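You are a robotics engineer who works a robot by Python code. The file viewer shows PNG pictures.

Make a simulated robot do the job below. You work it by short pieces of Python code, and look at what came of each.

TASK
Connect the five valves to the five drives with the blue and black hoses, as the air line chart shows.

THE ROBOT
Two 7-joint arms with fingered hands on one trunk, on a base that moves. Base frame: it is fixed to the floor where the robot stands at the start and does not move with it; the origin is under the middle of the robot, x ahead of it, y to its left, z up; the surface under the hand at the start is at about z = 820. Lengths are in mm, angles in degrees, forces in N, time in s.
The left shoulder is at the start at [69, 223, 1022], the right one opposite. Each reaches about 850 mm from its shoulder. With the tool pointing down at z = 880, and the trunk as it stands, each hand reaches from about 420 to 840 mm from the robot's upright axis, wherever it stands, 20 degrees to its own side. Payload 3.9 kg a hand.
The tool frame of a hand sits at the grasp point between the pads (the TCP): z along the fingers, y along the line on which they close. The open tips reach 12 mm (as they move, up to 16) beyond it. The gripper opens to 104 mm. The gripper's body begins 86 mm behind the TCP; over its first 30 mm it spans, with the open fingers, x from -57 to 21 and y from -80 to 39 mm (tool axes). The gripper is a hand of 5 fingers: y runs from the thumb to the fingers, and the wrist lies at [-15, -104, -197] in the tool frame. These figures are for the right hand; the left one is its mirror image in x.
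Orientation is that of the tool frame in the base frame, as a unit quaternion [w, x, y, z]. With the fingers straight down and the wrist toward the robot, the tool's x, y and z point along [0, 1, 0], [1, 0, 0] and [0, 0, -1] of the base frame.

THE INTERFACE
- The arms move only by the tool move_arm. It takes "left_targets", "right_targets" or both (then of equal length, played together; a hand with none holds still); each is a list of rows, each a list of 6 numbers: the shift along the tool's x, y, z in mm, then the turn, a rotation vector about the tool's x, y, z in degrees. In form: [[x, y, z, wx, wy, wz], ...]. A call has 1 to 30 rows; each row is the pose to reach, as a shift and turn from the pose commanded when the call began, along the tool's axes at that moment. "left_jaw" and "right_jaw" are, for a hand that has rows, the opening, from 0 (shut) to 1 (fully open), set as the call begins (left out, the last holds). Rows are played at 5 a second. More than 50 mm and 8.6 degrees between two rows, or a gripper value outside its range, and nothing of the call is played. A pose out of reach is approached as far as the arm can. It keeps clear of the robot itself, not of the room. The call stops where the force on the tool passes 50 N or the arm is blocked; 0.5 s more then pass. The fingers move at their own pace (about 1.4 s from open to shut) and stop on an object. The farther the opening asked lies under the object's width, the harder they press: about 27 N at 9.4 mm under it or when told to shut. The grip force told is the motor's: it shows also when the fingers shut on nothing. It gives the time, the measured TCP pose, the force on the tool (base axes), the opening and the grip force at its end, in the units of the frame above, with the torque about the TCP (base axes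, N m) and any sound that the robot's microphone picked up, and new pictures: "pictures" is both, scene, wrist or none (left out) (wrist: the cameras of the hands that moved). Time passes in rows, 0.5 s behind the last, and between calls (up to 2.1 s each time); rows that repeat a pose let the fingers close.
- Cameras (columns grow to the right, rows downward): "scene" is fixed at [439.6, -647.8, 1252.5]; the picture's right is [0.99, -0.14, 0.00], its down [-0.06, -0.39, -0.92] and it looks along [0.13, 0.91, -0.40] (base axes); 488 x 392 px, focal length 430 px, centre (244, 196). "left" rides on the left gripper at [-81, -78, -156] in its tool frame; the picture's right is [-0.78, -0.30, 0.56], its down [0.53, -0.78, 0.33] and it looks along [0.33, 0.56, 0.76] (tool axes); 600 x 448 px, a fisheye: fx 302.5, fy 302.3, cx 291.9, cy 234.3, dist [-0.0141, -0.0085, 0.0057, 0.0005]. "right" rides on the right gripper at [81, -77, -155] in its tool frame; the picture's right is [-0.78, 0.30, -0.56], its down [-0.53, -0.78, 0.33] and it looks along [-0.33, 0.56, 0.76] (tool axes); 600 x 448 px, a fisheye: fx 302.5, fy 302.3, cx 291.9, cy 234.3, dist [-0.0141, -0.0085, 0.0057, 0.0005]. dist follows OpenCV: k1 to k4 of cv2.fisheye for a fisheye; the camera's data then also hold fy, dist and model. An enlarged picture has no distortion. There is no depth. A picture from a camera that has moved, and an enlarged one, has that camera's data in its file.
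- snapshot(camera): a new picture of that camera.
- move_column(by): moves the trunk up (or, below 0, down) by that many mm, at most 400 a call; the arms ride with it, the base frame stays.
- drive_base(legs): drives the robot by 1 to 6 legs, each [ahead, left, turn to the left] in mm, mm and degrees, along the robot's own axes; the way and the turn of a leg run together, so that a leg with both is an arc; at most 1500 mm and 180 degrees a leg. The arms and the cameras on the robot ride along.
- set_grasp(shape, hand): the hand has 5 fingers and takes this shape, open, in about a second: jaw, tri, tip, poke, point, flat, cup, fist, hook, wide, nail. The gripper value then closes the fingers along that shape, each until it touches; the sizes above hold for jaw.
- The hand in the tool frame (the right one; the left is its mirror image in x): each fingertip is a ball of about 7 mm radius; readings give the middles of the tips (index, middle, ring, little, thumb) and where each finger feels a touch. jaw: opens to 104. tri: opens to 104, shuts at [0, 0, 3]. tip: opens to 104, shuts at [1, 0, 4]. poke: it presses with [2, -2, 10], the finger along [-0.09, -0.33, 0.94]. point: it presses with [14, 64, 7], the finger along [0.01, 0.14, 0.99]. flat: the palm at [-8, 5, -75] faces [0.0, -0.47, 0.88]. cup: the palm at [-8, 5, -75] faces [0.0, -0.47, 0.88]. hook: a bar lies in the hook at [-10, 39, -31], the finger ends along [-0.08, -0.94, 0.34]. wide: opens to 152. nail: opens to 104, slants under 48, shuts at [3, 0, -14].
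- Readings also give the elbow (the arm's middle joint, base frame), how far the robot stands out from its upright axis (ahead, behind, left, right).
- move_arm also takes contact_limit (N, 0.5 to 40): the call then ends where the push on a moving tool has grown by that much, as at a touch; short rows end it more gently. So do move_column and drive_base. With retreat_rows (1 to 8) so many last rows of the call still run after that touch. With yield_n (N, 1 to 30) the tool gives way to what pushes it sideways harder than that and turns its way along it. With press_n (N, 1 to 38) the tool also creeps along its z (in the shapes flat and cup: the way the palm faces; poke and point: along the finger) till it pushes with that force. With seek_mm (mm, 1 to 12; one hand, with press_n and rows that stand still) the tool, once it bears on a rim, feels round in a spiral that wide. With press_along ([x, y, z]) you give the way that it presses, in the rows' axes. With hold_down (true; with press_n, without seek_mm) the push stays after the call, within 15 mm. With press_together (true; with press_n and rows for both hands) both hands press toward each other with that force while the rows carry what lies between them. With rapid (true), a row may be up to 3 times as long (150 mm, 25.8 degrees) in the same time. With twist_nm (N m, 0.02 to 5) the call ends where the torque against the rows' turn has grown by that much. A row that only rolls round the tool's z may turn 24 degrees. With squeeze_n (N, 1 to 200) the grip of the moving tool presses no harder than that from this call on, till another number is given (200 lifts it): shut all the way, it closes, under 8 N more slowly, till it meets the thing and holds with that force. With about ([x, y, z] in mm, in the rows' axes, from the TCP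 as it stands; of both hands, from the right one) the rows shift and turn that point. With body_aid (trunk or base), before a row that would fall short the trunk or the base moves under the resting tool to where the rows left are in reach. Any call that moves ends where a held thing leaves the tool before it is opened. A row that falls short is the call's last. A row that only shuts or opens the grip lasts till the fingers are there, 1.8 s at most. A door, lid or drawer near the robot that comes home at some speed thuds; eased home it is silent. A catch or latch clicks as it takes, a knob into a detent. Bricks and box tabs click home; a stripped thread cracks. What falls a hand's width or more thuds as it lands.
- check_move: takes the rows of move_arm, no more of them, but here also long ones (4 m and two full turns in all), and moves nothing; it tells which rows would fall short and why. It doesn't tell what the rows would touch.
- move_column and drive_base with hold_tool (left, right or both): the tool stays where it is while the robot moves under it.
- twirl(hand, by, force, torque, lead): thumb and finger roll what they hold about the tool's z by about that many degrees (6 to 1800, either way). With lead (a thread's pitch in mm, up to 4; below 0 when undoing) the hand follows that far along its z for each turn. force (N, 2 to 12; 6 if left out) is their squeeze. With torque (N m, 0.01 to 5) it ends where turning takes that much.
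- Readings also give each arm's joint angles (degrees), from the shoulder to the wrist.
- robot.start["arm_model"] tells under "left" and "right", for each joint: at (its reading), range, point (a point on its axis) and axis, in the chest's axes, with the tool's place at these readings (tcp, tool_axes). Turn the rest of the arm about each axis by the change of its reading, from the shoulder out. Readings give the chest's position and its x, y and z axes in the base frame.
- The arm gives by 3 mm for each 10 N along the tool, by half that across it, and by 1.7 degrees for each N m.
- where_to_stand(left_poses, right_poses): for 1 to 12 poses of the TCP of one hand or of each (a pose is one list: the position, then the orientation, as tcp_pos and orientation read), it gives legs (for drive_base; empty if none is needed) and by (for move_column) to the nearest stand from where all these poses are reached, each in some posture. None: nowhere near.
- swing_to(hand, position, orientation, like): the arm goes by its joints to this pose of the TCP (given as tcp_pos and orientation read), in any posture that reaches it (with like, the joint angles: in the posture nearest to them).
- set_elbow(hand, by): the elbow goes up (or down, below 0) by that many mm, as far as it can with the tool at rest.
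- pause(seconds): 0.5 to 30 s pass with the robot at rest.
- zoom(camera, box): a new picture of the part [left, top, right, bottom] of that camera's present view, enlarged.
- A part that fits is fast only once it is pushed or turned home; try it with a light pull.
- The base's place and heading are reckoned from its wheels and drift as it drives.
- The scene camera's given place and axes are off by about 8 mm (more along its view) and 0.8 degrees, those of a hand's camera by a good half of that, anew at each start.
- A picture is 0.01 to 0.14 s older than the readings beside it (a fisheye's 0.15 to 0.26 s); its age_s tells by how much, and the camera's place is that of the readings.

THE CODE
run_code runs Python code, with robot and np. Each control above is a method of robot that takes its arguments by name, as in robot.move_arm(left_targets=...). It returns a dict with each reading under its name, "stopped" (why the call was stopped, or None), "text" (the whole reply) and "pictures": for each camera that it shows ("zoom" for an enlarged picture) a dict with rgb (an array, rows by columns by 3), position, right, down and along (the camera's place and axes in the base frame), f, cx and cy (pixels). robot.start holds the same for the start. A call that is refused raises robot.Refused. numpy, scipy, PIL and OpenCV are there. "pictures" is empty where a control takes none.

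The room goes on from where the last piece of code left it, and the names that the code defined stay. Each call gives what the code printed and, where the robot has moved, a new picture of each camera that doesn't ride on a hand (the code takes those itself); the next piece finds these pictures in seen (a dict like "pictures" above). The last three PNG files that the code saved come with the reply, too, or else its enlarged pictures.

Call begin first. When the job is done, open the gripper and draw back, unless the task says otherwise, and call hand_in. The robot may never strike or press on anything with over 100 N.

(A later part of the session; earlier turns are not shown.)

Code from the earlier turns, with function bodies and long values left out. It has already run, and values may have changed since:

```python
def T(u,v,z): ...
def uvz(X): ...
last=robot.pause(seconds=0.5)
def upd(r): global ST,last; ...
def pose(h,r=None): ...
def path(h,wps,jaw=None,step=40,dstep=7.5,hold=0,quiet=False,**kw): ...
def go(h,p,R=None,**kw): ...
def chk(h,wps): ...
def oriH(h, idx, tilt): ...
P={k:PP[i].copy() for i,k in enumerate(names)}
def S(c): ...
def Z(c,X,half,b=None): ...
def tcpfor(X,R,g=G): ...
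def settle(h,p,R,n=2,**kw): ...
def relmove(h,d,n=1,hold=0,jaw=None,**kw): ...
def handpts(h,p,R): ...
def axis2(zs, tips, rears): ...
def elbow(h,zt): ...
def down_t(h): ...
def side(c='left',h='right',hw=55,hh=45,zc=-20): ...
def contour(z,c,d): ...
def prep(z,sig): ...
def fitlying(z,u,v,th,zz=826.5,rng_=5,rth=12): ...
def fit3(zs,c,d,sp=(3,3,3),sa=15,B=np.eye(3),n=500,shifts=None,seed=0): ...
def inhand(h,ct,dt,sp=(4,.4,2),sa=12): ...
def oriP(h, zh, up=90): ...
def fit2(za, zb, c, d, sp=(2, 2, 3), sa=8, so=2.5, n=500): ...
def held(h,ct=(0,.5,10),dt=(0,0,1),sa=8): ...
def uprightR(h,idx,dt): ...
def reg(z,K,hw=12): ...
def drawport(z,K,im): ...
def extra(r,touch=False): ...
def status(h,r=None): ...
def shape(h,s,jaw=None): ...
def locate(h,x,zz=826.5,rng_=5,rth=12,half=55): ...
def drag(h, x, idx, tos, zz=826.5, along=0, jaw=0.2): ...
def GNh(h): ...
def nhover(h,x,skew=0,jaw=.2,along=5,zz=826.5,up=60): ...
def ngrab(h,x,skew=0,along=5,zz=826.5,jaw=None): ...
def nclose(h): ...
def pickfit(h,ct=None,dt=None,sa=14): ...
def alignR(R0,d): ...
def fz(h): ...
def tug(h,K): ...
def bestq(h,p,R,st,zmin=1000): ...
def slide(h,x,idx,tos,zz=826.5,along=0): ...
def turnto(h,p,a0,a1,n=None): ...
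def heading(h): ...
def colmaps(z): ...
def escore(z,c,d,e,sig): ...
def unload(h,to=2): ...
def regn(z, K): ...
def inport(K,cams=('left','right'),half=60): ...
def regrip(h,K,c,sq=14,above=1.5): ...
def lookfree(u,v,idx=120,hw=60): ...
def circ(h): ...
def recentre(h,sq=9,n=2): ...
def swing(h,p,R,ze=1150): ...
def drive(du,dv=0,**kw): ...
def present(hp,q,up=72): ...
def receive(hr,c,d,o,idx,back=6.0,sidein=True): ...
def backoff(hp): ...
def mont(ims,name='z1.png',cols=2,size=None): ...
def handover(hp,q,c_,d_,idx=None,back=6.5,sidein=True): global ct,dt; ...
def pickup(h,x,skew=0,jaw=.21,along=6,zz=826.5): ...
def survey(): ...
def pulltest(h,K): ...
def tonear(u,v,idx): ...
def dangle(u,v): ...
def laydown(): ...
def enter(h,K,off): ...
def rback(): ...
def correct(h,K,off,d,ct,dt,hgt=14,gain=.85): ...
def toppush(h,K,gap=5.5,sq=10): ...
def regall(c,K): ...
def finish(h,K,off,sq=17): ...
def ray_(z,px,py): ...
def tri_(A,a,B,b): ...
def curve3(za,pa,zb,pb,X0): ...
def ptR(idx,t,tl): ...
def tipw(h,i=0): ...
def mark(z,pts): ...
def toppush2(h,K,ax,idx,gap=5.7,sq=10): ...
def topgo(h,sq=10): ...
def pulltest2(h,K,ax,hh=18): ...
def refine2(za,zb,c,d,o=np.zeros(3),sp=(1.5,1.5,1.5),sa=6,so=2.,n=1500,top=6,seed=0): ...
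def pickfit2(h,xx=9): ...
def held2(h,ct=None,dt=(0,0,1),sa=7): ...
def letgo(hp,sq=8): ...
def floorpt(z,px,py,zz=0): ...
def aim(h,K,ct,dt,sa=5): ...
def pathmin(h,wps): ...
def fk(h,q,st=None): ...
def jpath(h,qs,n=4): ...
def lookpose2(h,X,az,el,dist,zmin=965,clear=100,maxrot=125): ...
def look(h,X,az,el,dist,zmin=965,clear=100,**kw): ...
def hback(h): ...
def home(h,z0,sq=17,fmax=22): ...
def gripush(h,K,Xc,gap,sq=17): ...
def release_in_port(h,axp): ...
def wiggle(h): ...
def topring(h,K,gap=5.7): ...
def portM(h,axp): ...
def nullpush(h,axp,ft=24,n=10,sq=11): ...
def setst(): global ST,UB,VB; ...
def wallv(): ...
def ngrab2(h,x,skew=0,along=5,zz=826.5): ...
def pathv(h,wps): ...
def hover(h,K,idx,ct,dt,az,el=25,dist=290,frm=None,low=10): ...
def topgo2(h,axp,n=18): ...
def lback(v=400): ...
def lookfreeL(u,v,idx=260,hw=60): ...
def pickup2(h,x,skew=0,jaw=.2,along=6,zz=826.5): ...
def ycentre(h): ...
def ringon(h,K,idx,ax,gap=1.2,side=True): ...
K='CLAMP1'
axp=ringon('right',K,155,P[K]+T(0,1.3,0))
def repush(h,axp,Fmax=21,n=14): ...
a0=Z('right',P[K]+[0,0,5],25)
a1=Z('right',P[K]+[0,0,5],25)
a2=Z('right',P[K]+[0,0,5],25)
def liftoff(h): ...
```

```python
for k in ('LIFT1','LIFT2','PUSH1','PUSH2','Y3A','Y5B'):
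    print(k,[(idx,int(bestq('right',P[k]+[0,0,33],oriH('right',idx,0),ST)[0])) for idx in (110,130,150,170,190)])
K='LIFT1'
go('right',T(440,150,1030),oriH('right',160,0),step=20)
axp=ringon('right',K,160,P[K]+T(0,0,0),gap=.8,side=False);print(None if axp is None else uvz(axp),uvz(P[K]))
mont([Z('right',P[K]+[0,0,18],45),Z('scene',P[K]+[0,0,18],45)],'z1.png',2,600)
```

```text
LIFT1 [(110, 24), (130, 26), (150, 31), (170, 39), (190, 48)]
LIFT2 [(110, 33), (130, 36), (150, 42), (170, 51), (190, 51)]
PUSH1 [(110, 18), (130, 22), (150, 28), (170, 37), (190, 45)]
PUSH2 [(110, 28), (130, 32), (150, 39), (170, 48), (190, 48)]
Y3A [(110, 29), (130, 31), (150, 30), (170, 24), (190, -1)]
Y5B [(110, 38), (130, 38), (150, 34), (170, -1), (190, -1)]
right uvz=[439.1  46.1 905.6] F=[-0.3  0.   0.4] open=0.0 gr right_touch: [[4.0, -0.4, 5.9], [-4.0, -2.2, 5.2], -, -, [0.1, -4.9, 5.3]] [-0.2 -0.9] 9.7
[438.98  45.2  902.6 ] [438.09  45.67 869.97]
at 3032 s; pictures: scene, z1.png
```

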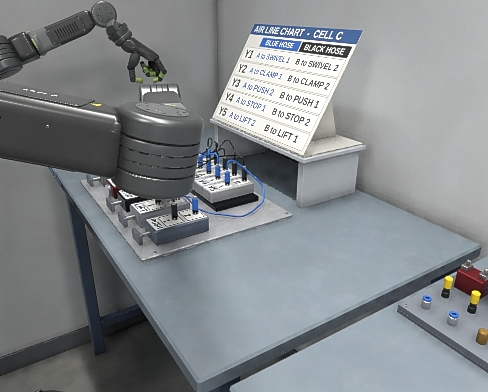

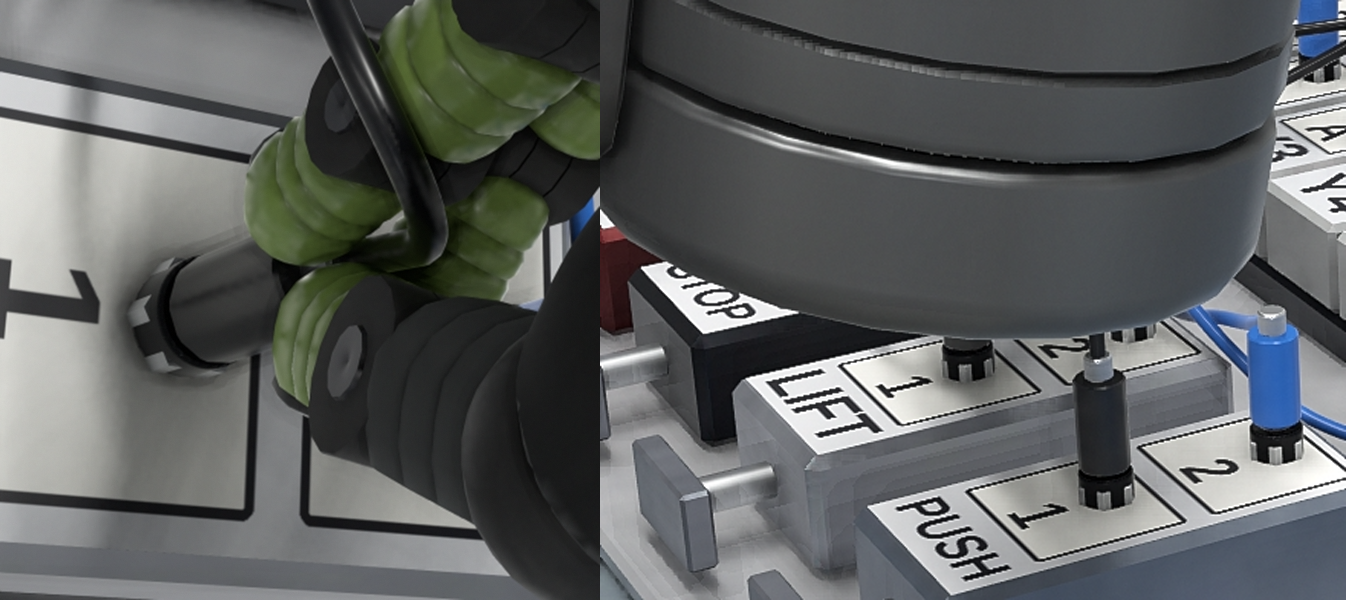

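```python
def pressone(K,axp,Fmax=14):
    a0=Z('right',P[K]+[0,0,5],25);repush('right',axp,Fmax,9);unload('right',1);a1=Z('right',P[K]+[0,0,5],25)
    ok=liftoff('right');return ok,[a0,a1,Z('right',P[K]+[0,0,20],60)]
ok,ims=pressone('LIFT1',axp)
if ok:
    K='PUSH1';axp=ringon('right',K,170,P[K]+T(.7,-.5,0),gap=1,side=False);print(None if axp is None else uvz(axp),uvz(P[K]))
    if axp is not None:
        ok,i2=pressone(K,axp);ims+=i2
mont(ims,'z1.png',3,500)
```

```text
0.6:4(0.03) 1.3:6(0.07) 4.3:7(0.11) 3.5:9(0.08) 3.7:13(0.11) 3.7:14(0.05) snap False right uvz=[436.2  45.4 901.9] F=[-3.4 -3.  14.4] open=0.0 grip=4.1 q=[
unloaded [-0.2  -1.78  2.17] 0.0
right uvz=[ 436.6   43.4 1006.9] F=[-0.1 -0.2  0. ] open=22.8 grip=0.1 q=[ 88  38 -80 111  88 -61   2] elb=[ 302 -342 1163]
right uvz=[439.7 -41.8 905.5] F=[0.9 1.  1.8] open=0.0 grip= right_touch: [[5.1, -1.9, 4.9], -, -, -, [1.2, -7.9, 5.9]] [-0.5 -3. ] 10.5
[439.6  -44.91 902.5 ] [438.12 -42.34 869.94]
0.5:5(0.05) 1.8:7(0.01) 3.6:8(0.01) 3.0:11(0.03) 3.4:13(0.07) 4.8:16(0.03) snap False right uvz=[439.1 -40.2 900.7] F=[ 0.2  0.9 15.6] open=0.0 grip=9.9 q=[
unloaded [0.57 1.93 1.15] 0.0
right uvz=[ 439.3  -42.  1008.7] F=[-0.2  0.2  0.1] open=21.4 grip=0.2 q=[ 86  50 -76 108 103 -66 -24] elb=[ 260 -391 1151]
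at 3075 s; pictures: scene, z1.png
```

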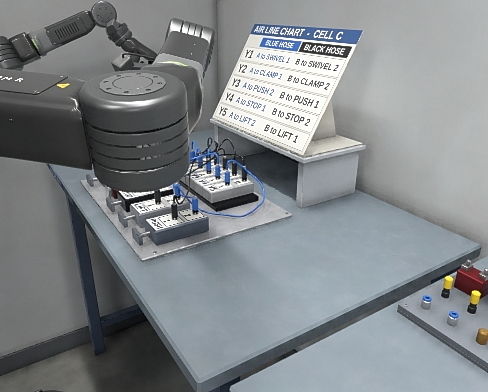

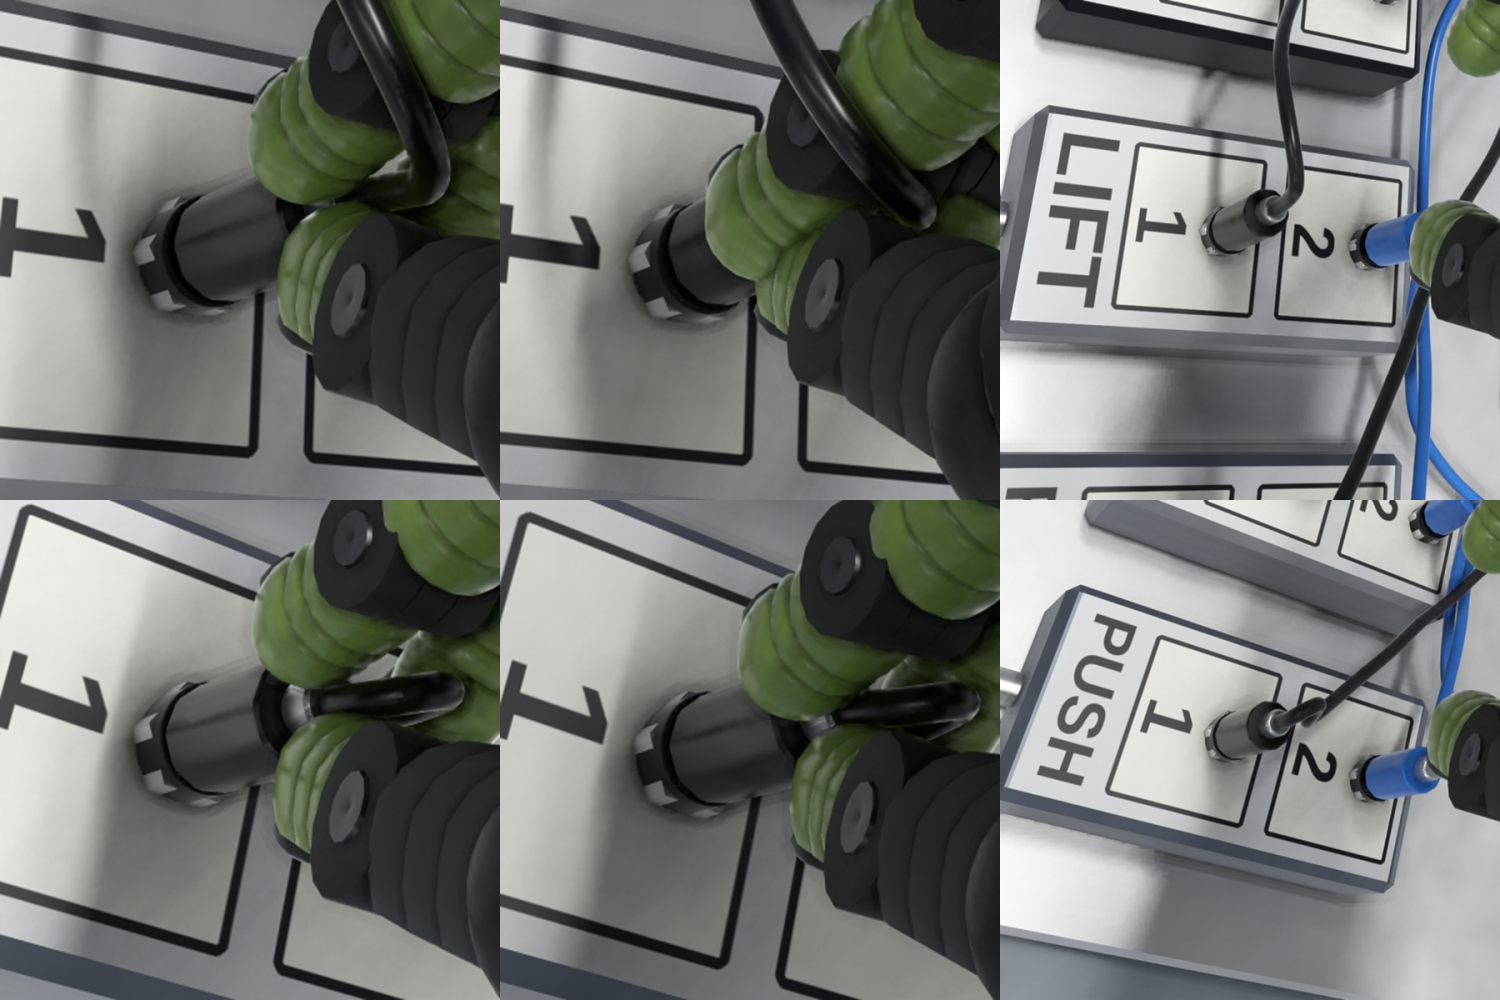

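```python
ims=[]
for K,idx in (('PUSH2',170),('LIFT2',150)):
    axp=ringon('right',K,idx,P[K]+T(1,-1,0),gap=1,side=False);print(K,None if axp is None else uvz(axp),uvz(P[K]))
    if axp is None: ims.append(Z('right',P[K]+[0,0,18],45));break
    ok,i2=pressone(K,axp);ims+=i2
    if not ok: break
mont(ims,'z1.png',3,500)
```

```text
right uvz=[487.3 -41.8 907.1] F=[-0.5  0.   1.2] open=0.2 gr right_touch: [[4.4, -0.5, 6.5], -, -, -, [-0.4, -4.0, 5.7]] [-1.2 -1.2] 8.1
right uvz=[487.7 -41.8 906.2] F=[-0.7 -1.2  0.8] open=0.0 gr right_touch: [[4.8, 3.0, 5.8], -, -, -, [0.7, -3.6, 6.3]] [0.6 1. ] 9.6
PUSH2 [487.28 -40.78 903.2 ] [485.14 -42.31 869.89]
0.2:3(0.05) -0.2:5(0.10) 1.9:6(0.08) 2.3:8(0.06) 2.6:12(0.06) 2.8:13(0.08) 4.5:15(0.06) snap False right uvz=[489.  -43.2 901.7] F=[-1.5 -2.  15.1] open=0.0 grip=9.9 q=[
unloaded [-1.42  0.24  1.04] 0.0
right uvz=[ 486.8  -44.5 1009.6] F=[-0.  -0.2  0.2] open=22.7 grip=0.1 q=[ 86  44 -75  96 104 -68 -30] elb=[ 278 -368 1153]
right uvz=[486.8  45.6 907.1] F=[ 0.1 -0.5  0.1] open=1.6 gr right_touch: [[4.7, 1.0, 5.4], [-3.7, -1.7, 11.3], -, -, [0.9, -5.1, 4.7]] [ 0.4 -0.6] 9.1
right uvz=[485.5  47.6 906.6] F=[-0.2 -0.1  0.2] open=0.0 gr right_touch: [[4.3, 1.5, 5.7], -, -, -, [1.3, -5.6, 4.3]] [-0.1 -1. ] 9.9
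LIFT2 [485.09  46.66 903.6 ] [485.06  45.66 870.05]
2.2:3(0.06) 1.8:5(0.09) 2.1:9(0.10) 3.3:11(0.12) 3.5:13(0.08) 4.4:15(0.10) snap False right uvz=[485.1  45.3 902.2] F=[-2.  -1.7 14.6] open=0.0 grip=9.8 q=[
unloaded [0.42 0.64 1.  ] 0.0
right uvz=[ 484.    41.6 1009.9] F=[-0.2  0.5  0.3] open=23.0 grip=0.2 q=[ 91  35 -82 103  85 -61   9] elb=[ 313 -325 1172]
at 3141 s; pictures: scene, z1.png
```

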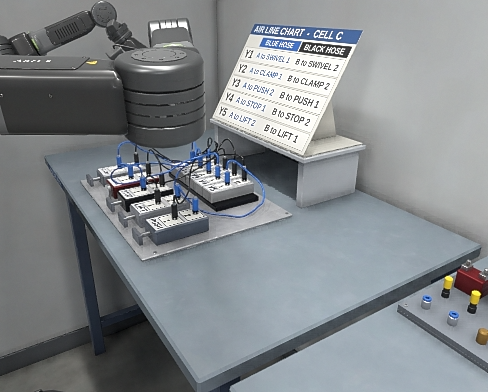

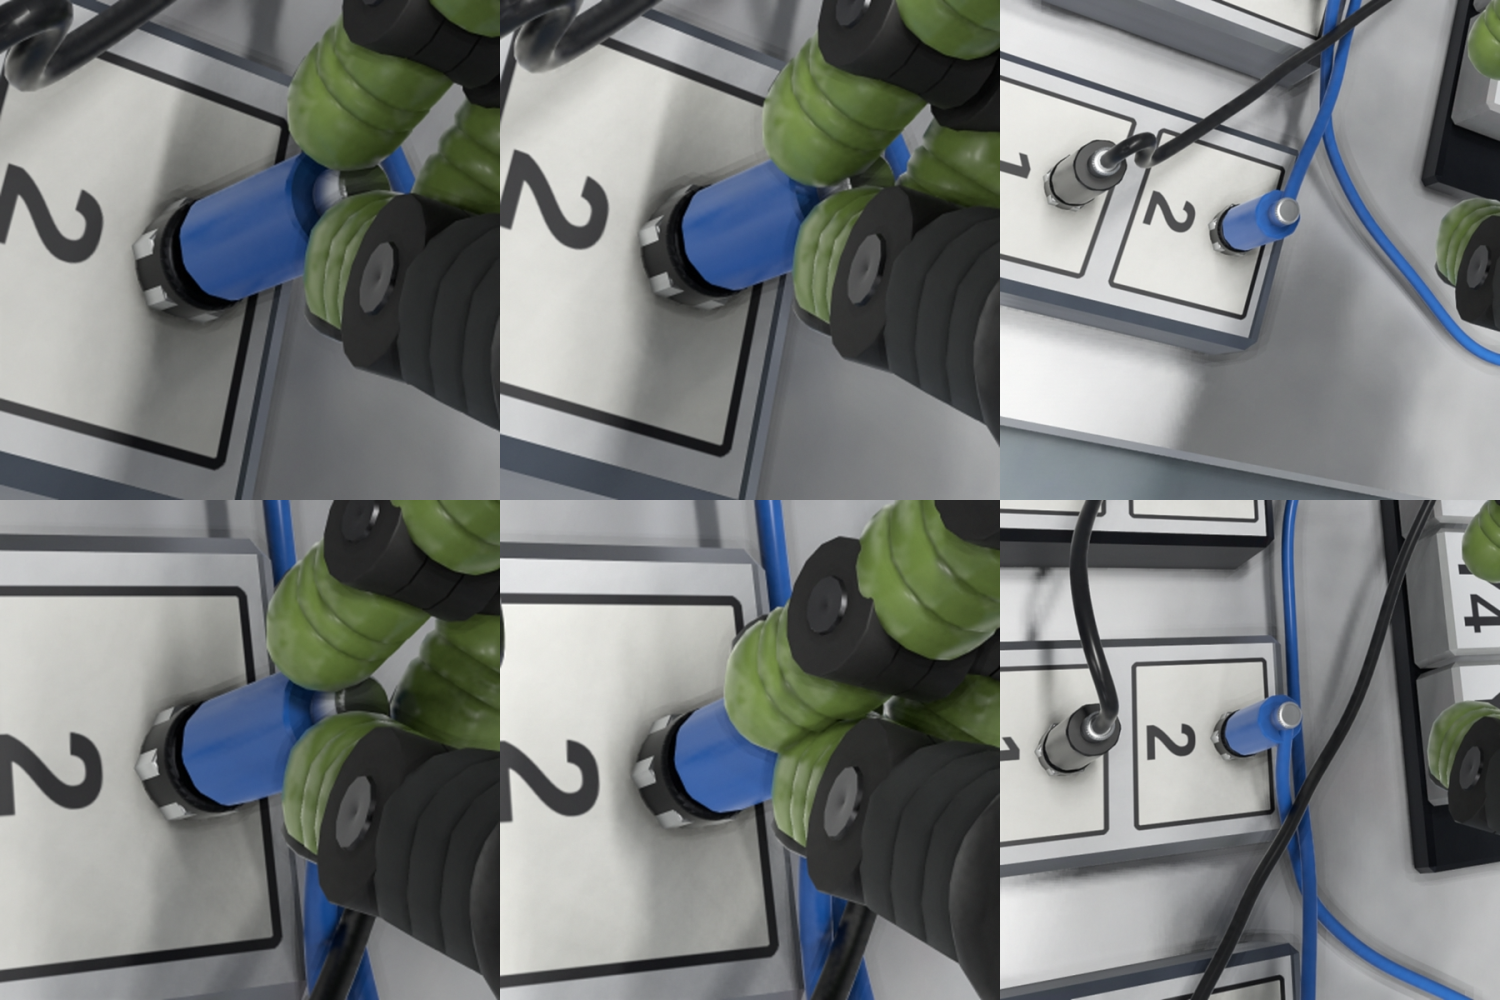

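```python
K='Y3A'
Rn=oriH('right',140,0)
go('right',np.r_[P[K][:2],1010],Rn,step=15,hold=2);print(status('right'))
mont([Z('right',P[K]+[0,0,25],65),Z('left',P[K]+[0,0,25],65),Z('scene',P[K]+[0,0,25],55)],'z1.png',3,600)
```

```text
right uvz=[ 612.3  132.2 1009.1] F=[ 0.5  0.  -0.2] open=23.0 grip=0.1 q=[ 91  10 -82  64  83 -59   5] elb=[ 359 -191 1176]
at 3144 s; pictures: scene, z1.png
```

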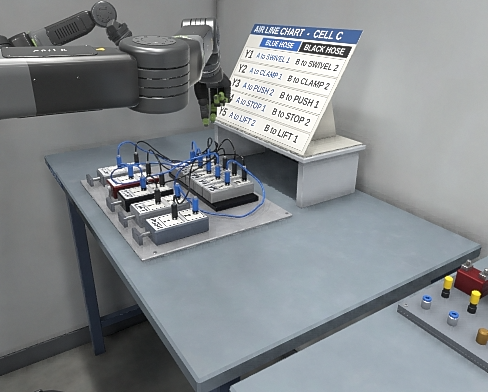

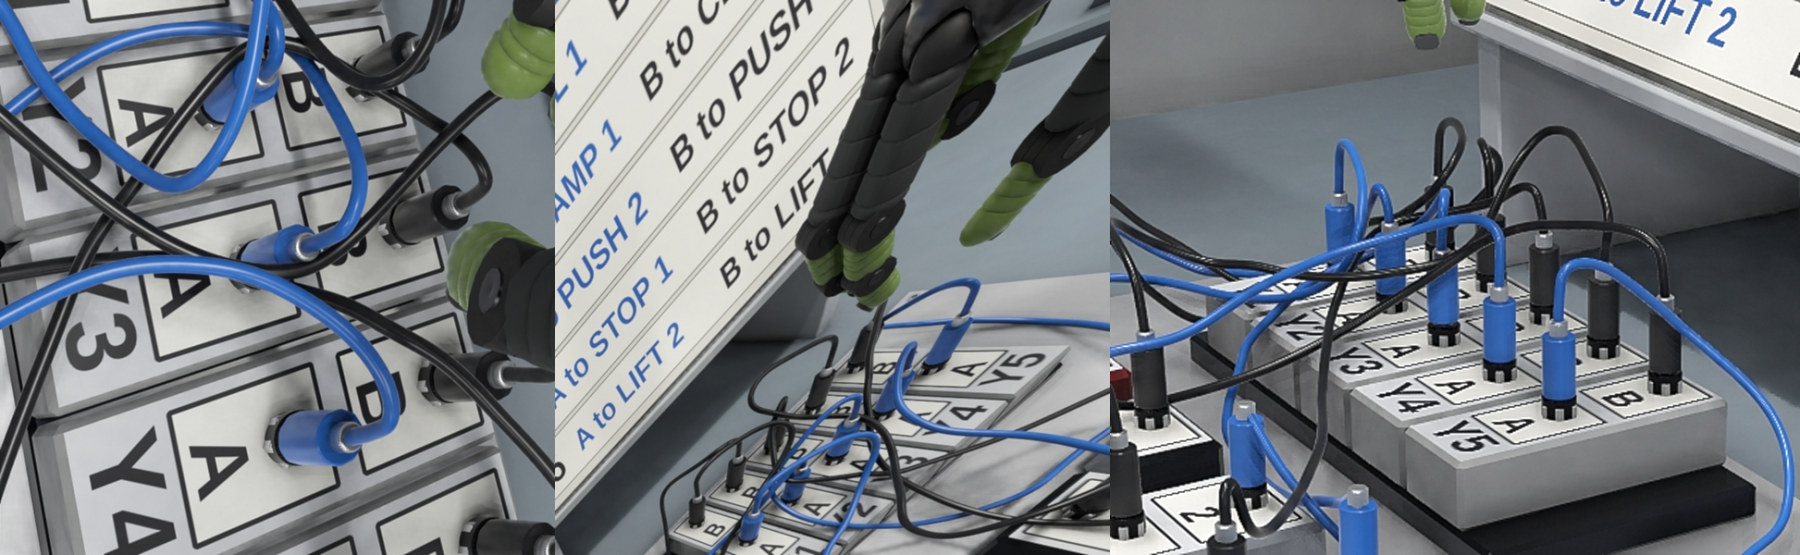

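```python
axp=ringon('right',K,140,P[K]+T(1,-.5,0),gap=1.2,side=False);print(K,None if axp is None else uvz(axp),uvz(P[K]))
mont([Z('right',P[K]+[0,0,20],45),Z('left',P[K]+[0,0,20],40),Z('scene',P[K]+[0,0,20],40)],'z1.png',3,600)
```

```text
right uvz=[613.8 134.4 917.5] F=[-1.5 -1.6  2.4] open=0.0 gr right_touch: [[3.8, -0.8, 6.7], -, -, -, [0.3, -1.9, 7.1]] [-1.3  0.1] 8.5
right uvz=[615.3 135.1 914.6] F=[-1.1 -1.1  1.5] open=0.2 gr right_touch: [[5.4, -0.6, 6.2], -, -, -, [1.4, -5.6, 5.8]] [-0.1 -2.2] 10.0
Y3A [614.  133.3 911.6] [613.02 133.58 878.03]
at 3160 s; pictures: scene, z1.png
```

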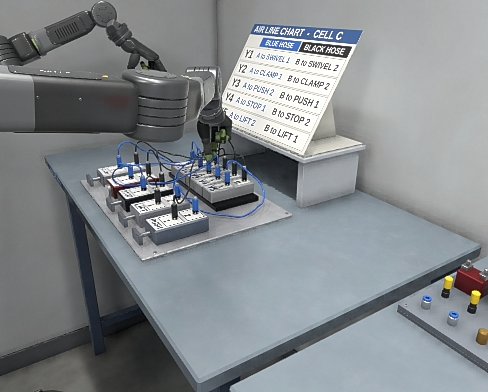

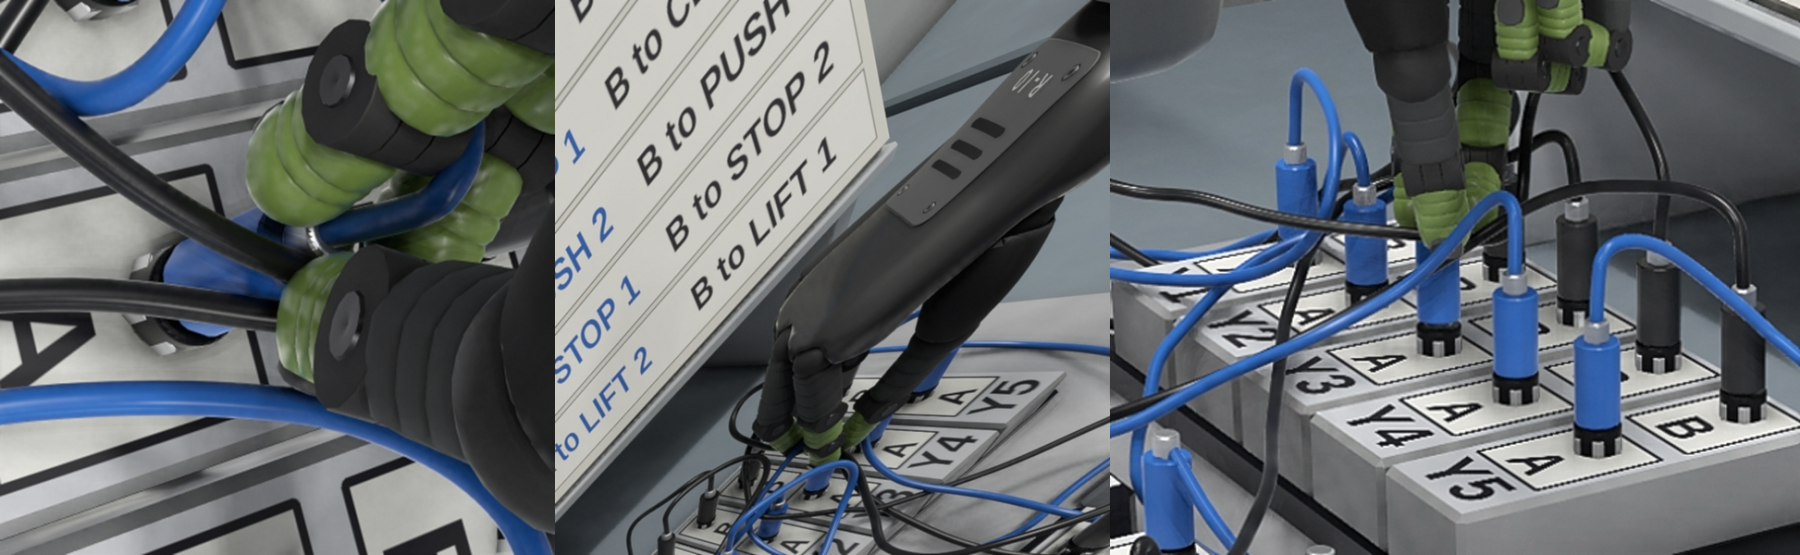

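```python
ok,ims=pressone('Y3A',axp,12)
mont(ims,'z1.png',3,500)
if ok:
    go('right',T(560,20,1060),oriH('right',150,0),step=20)
    ok=look('right',P['LIFT1']+T(23,0,10),235,25,300,clear=105,zmin=975)
    b=S('right');ims=[]
    for k in ('PUSH1','PUSH2','LIFT1','LIFT2','Y3A','CLAMP1'):
        try: ims.append(Z('right',P[k]+[0,0,8],24,b))
        except Exception as e: print(k,e)
    mont(ims,'z2.png',3,600)
```

```text
0.4:4(0.04) 0.9:7(0.13) 1.1:10(0.10) 1.7:12(0.01) 1.9:14(0.05) snap False right uvz=[616.4 133.6 912.7] F=[-1.1 -2.6 13.6] open=0.2 grip=10.0 q=
unloaded [-1.22 -0.05  2.46] 0.2
right uvz=[ 614.2  132.3 1019.8] F=[-0.1 -0.3  0.4] open=21.8 grip=0.1 q=[ 92   9 -82  62  84 -60   4] elb=[ 359 -188 1182]
right uvz=[460.1 -72.3 999. ] F=[-0.4 -0.1  0.6] open=21.8 grip=0.2 q=[ 41  69 -51 120 132 -18 -96] elb=[ 122 -454 1081]
at 3179 s; pictures: scene, z1.png, z2.png
```

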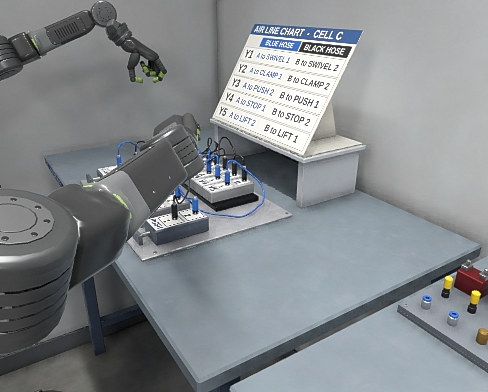

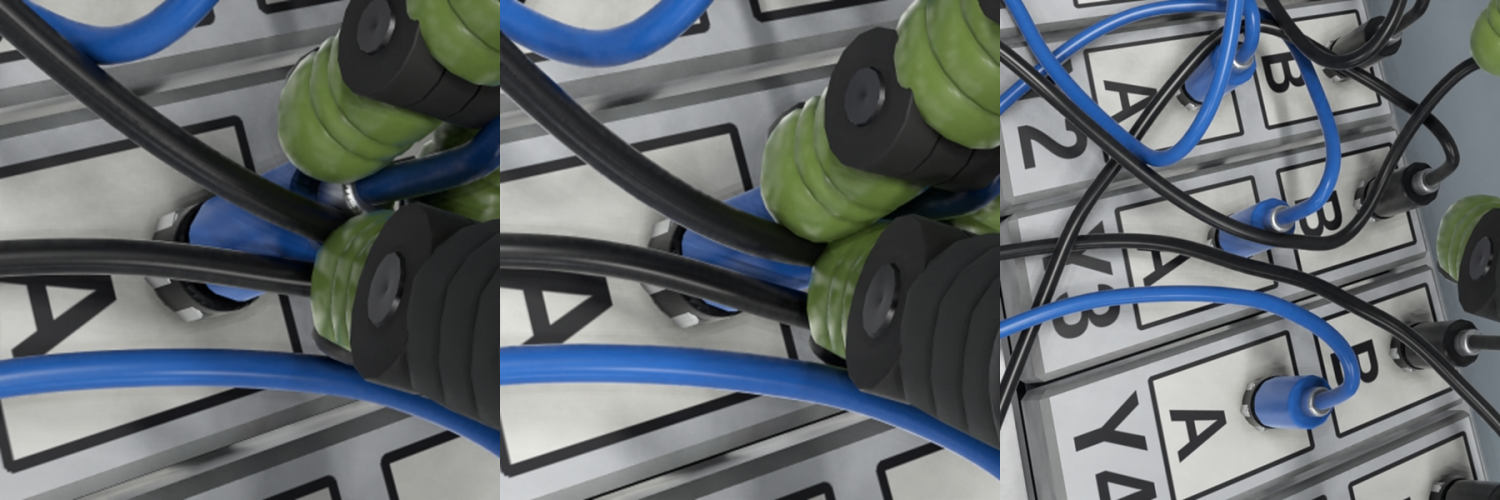

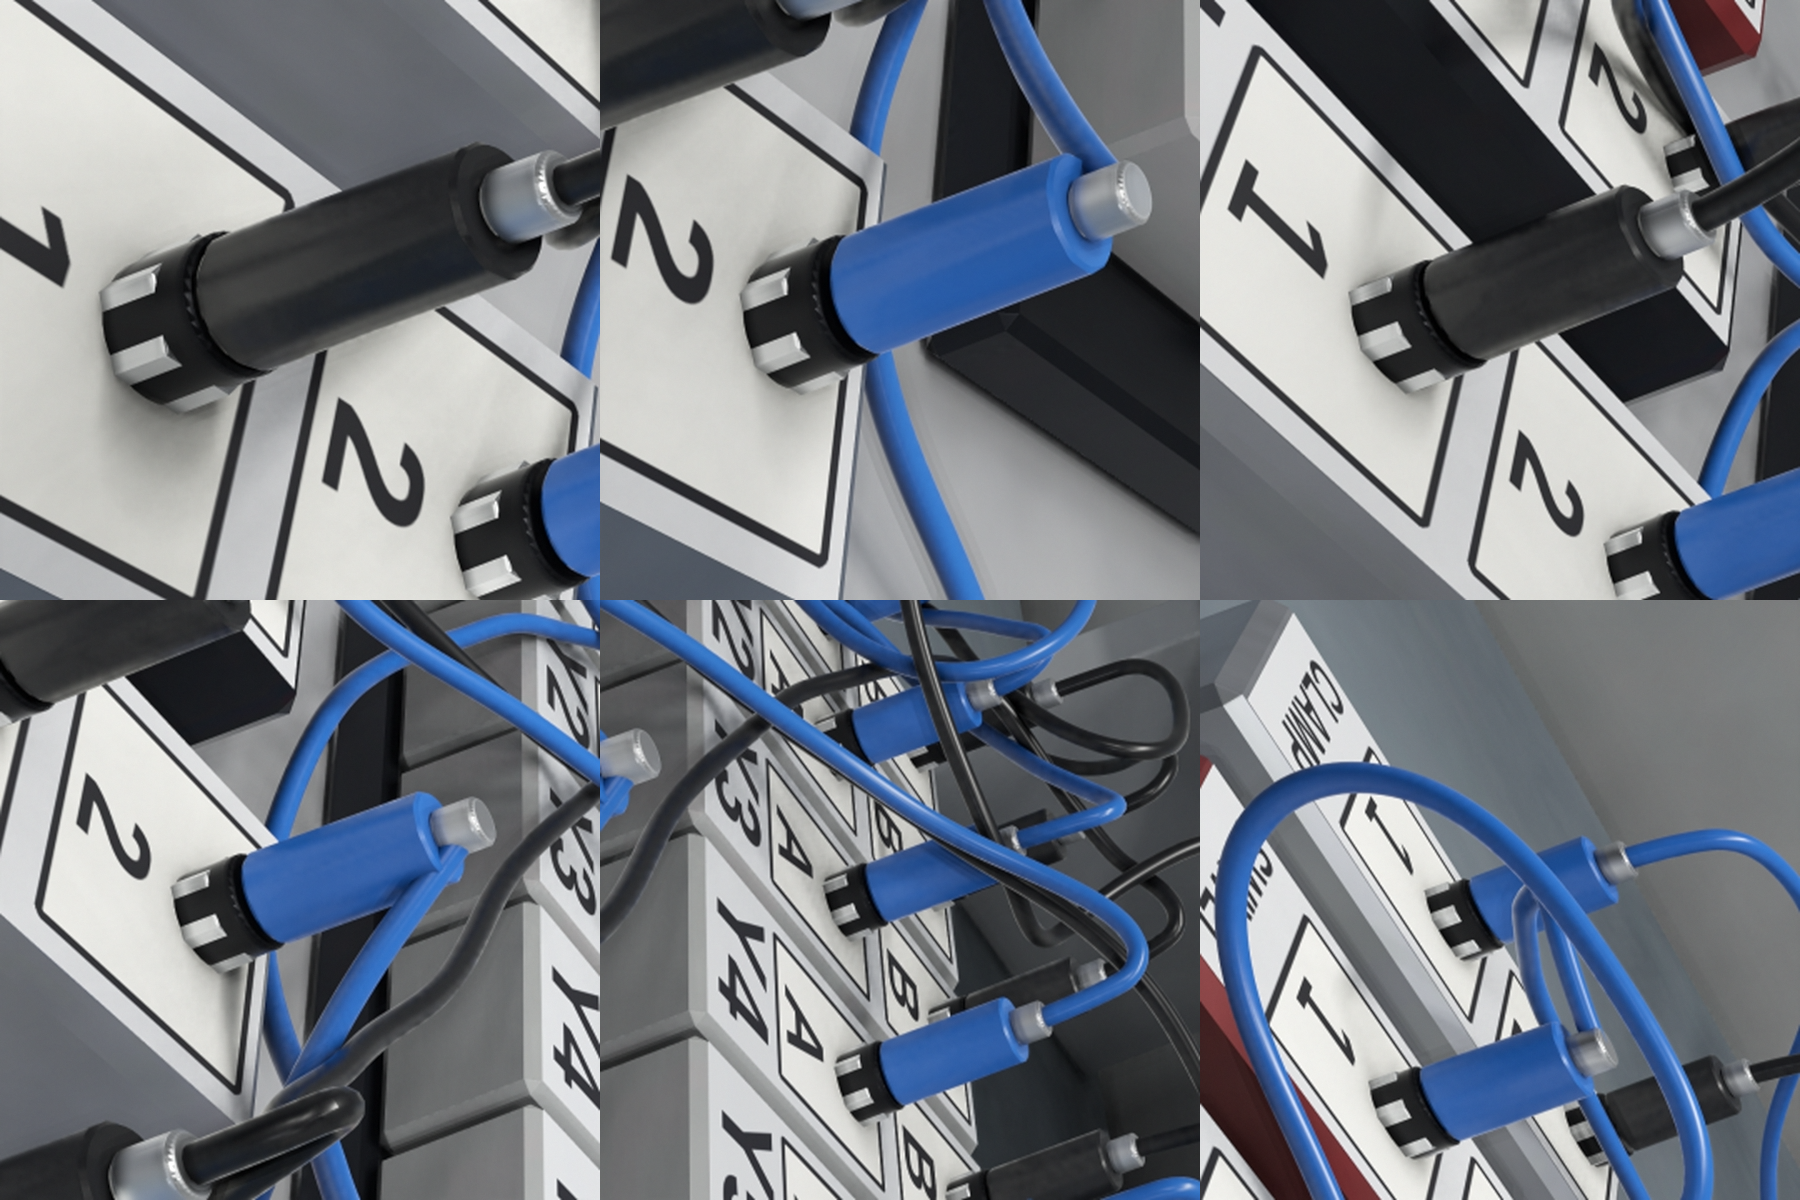

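```python
p,Rm=pose('right')
wps=[(p+T(20,-40,50),Rm),(T(510,-170,1080),oriH('right',135,0))]
print(pathmin('right',wps),chk('right',wps)[:40])
path('right',wps,step=20,dstep=6);print(status('right'))
relmove('right',[0,0,0],1,hold=6,jaw=1)
go('left',T(580,490,1080),oriH('left',255,0),step=15)
relmove('left',[0,0,0],1,hold=6,jaw=1)
r=upd(robot.pause(seconds=5));print(status('right'));print(status('left'),wallv(),extra(last,True))
zs=[robot.zoom(camera='scene',box=bx)['pictures']['zoom'] for bx in ([95,130,205,235],[170,130,275,225])]
mont(zs,'z3.png',2,800)
mont([S('right'),S('left')],'z1.png',2,600)
```

```text
(997, 525, 564) every row is in reach
right fingertips a
right uvz=[ 512.7 -170.2 1076.6] F=[0.5 0.2 0.4] open=21.8 grip=0.1 q=[ 89  59 -68  99  95 -73  -5] elb=[ 220 -423 1174]
right uvz=[ 512.7 -170.1 1076.6] F=[-0.   0.1 -0.1] open=103.0 grip=0.0 q=[ 89  59 -68  99  95 -73  -5] elb=[ 220 -423 1174]
left uvz=[ 579.7  488.4 1079. ] F=[-0.   0.  -0.1] open=94.8 grip=0.0 q=[ 78  60 -48  78  77 -80  -2] elb=[ 212  568 1147] 640.3054936377519
at 3199 s; pictures: scene, z3.png, z1.png
```

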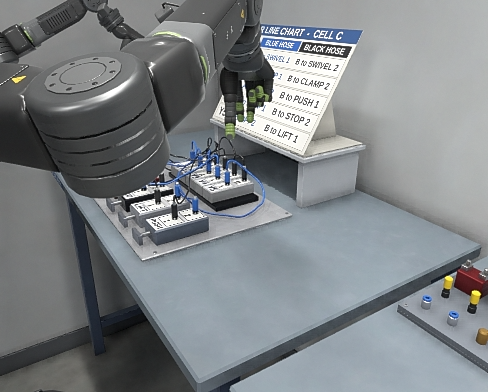

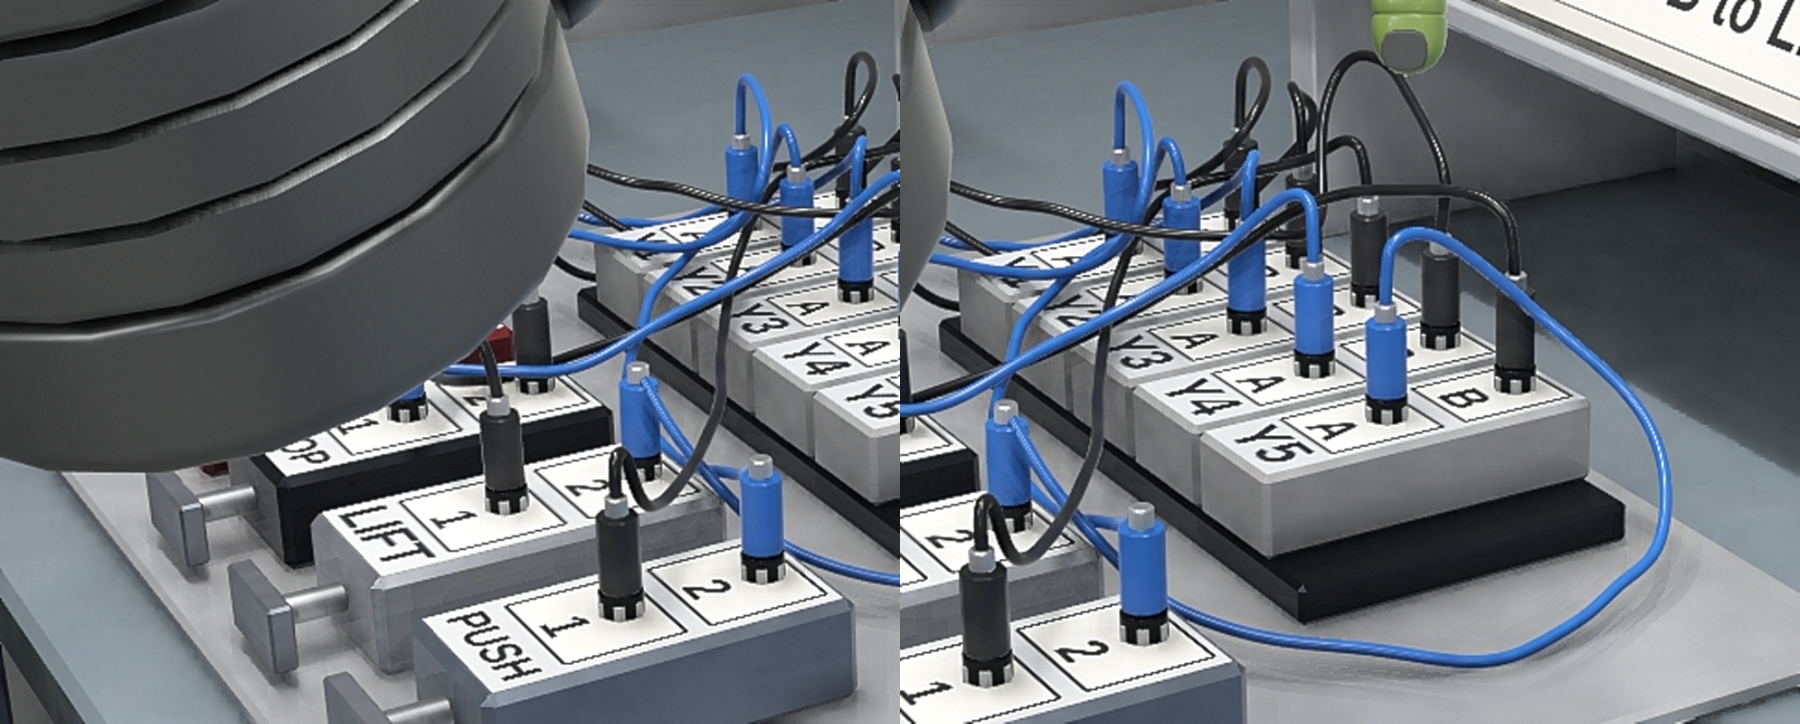

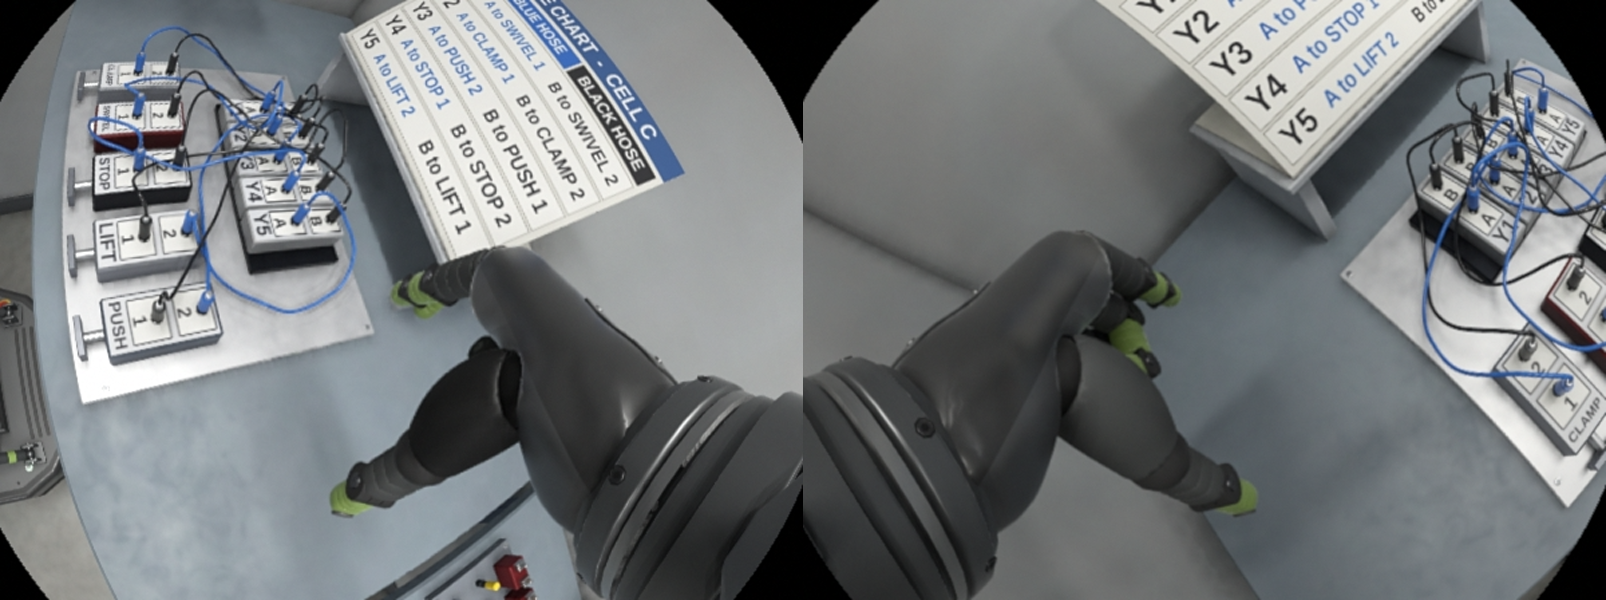

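Request:
hand_in()

```text
Handed in.
```

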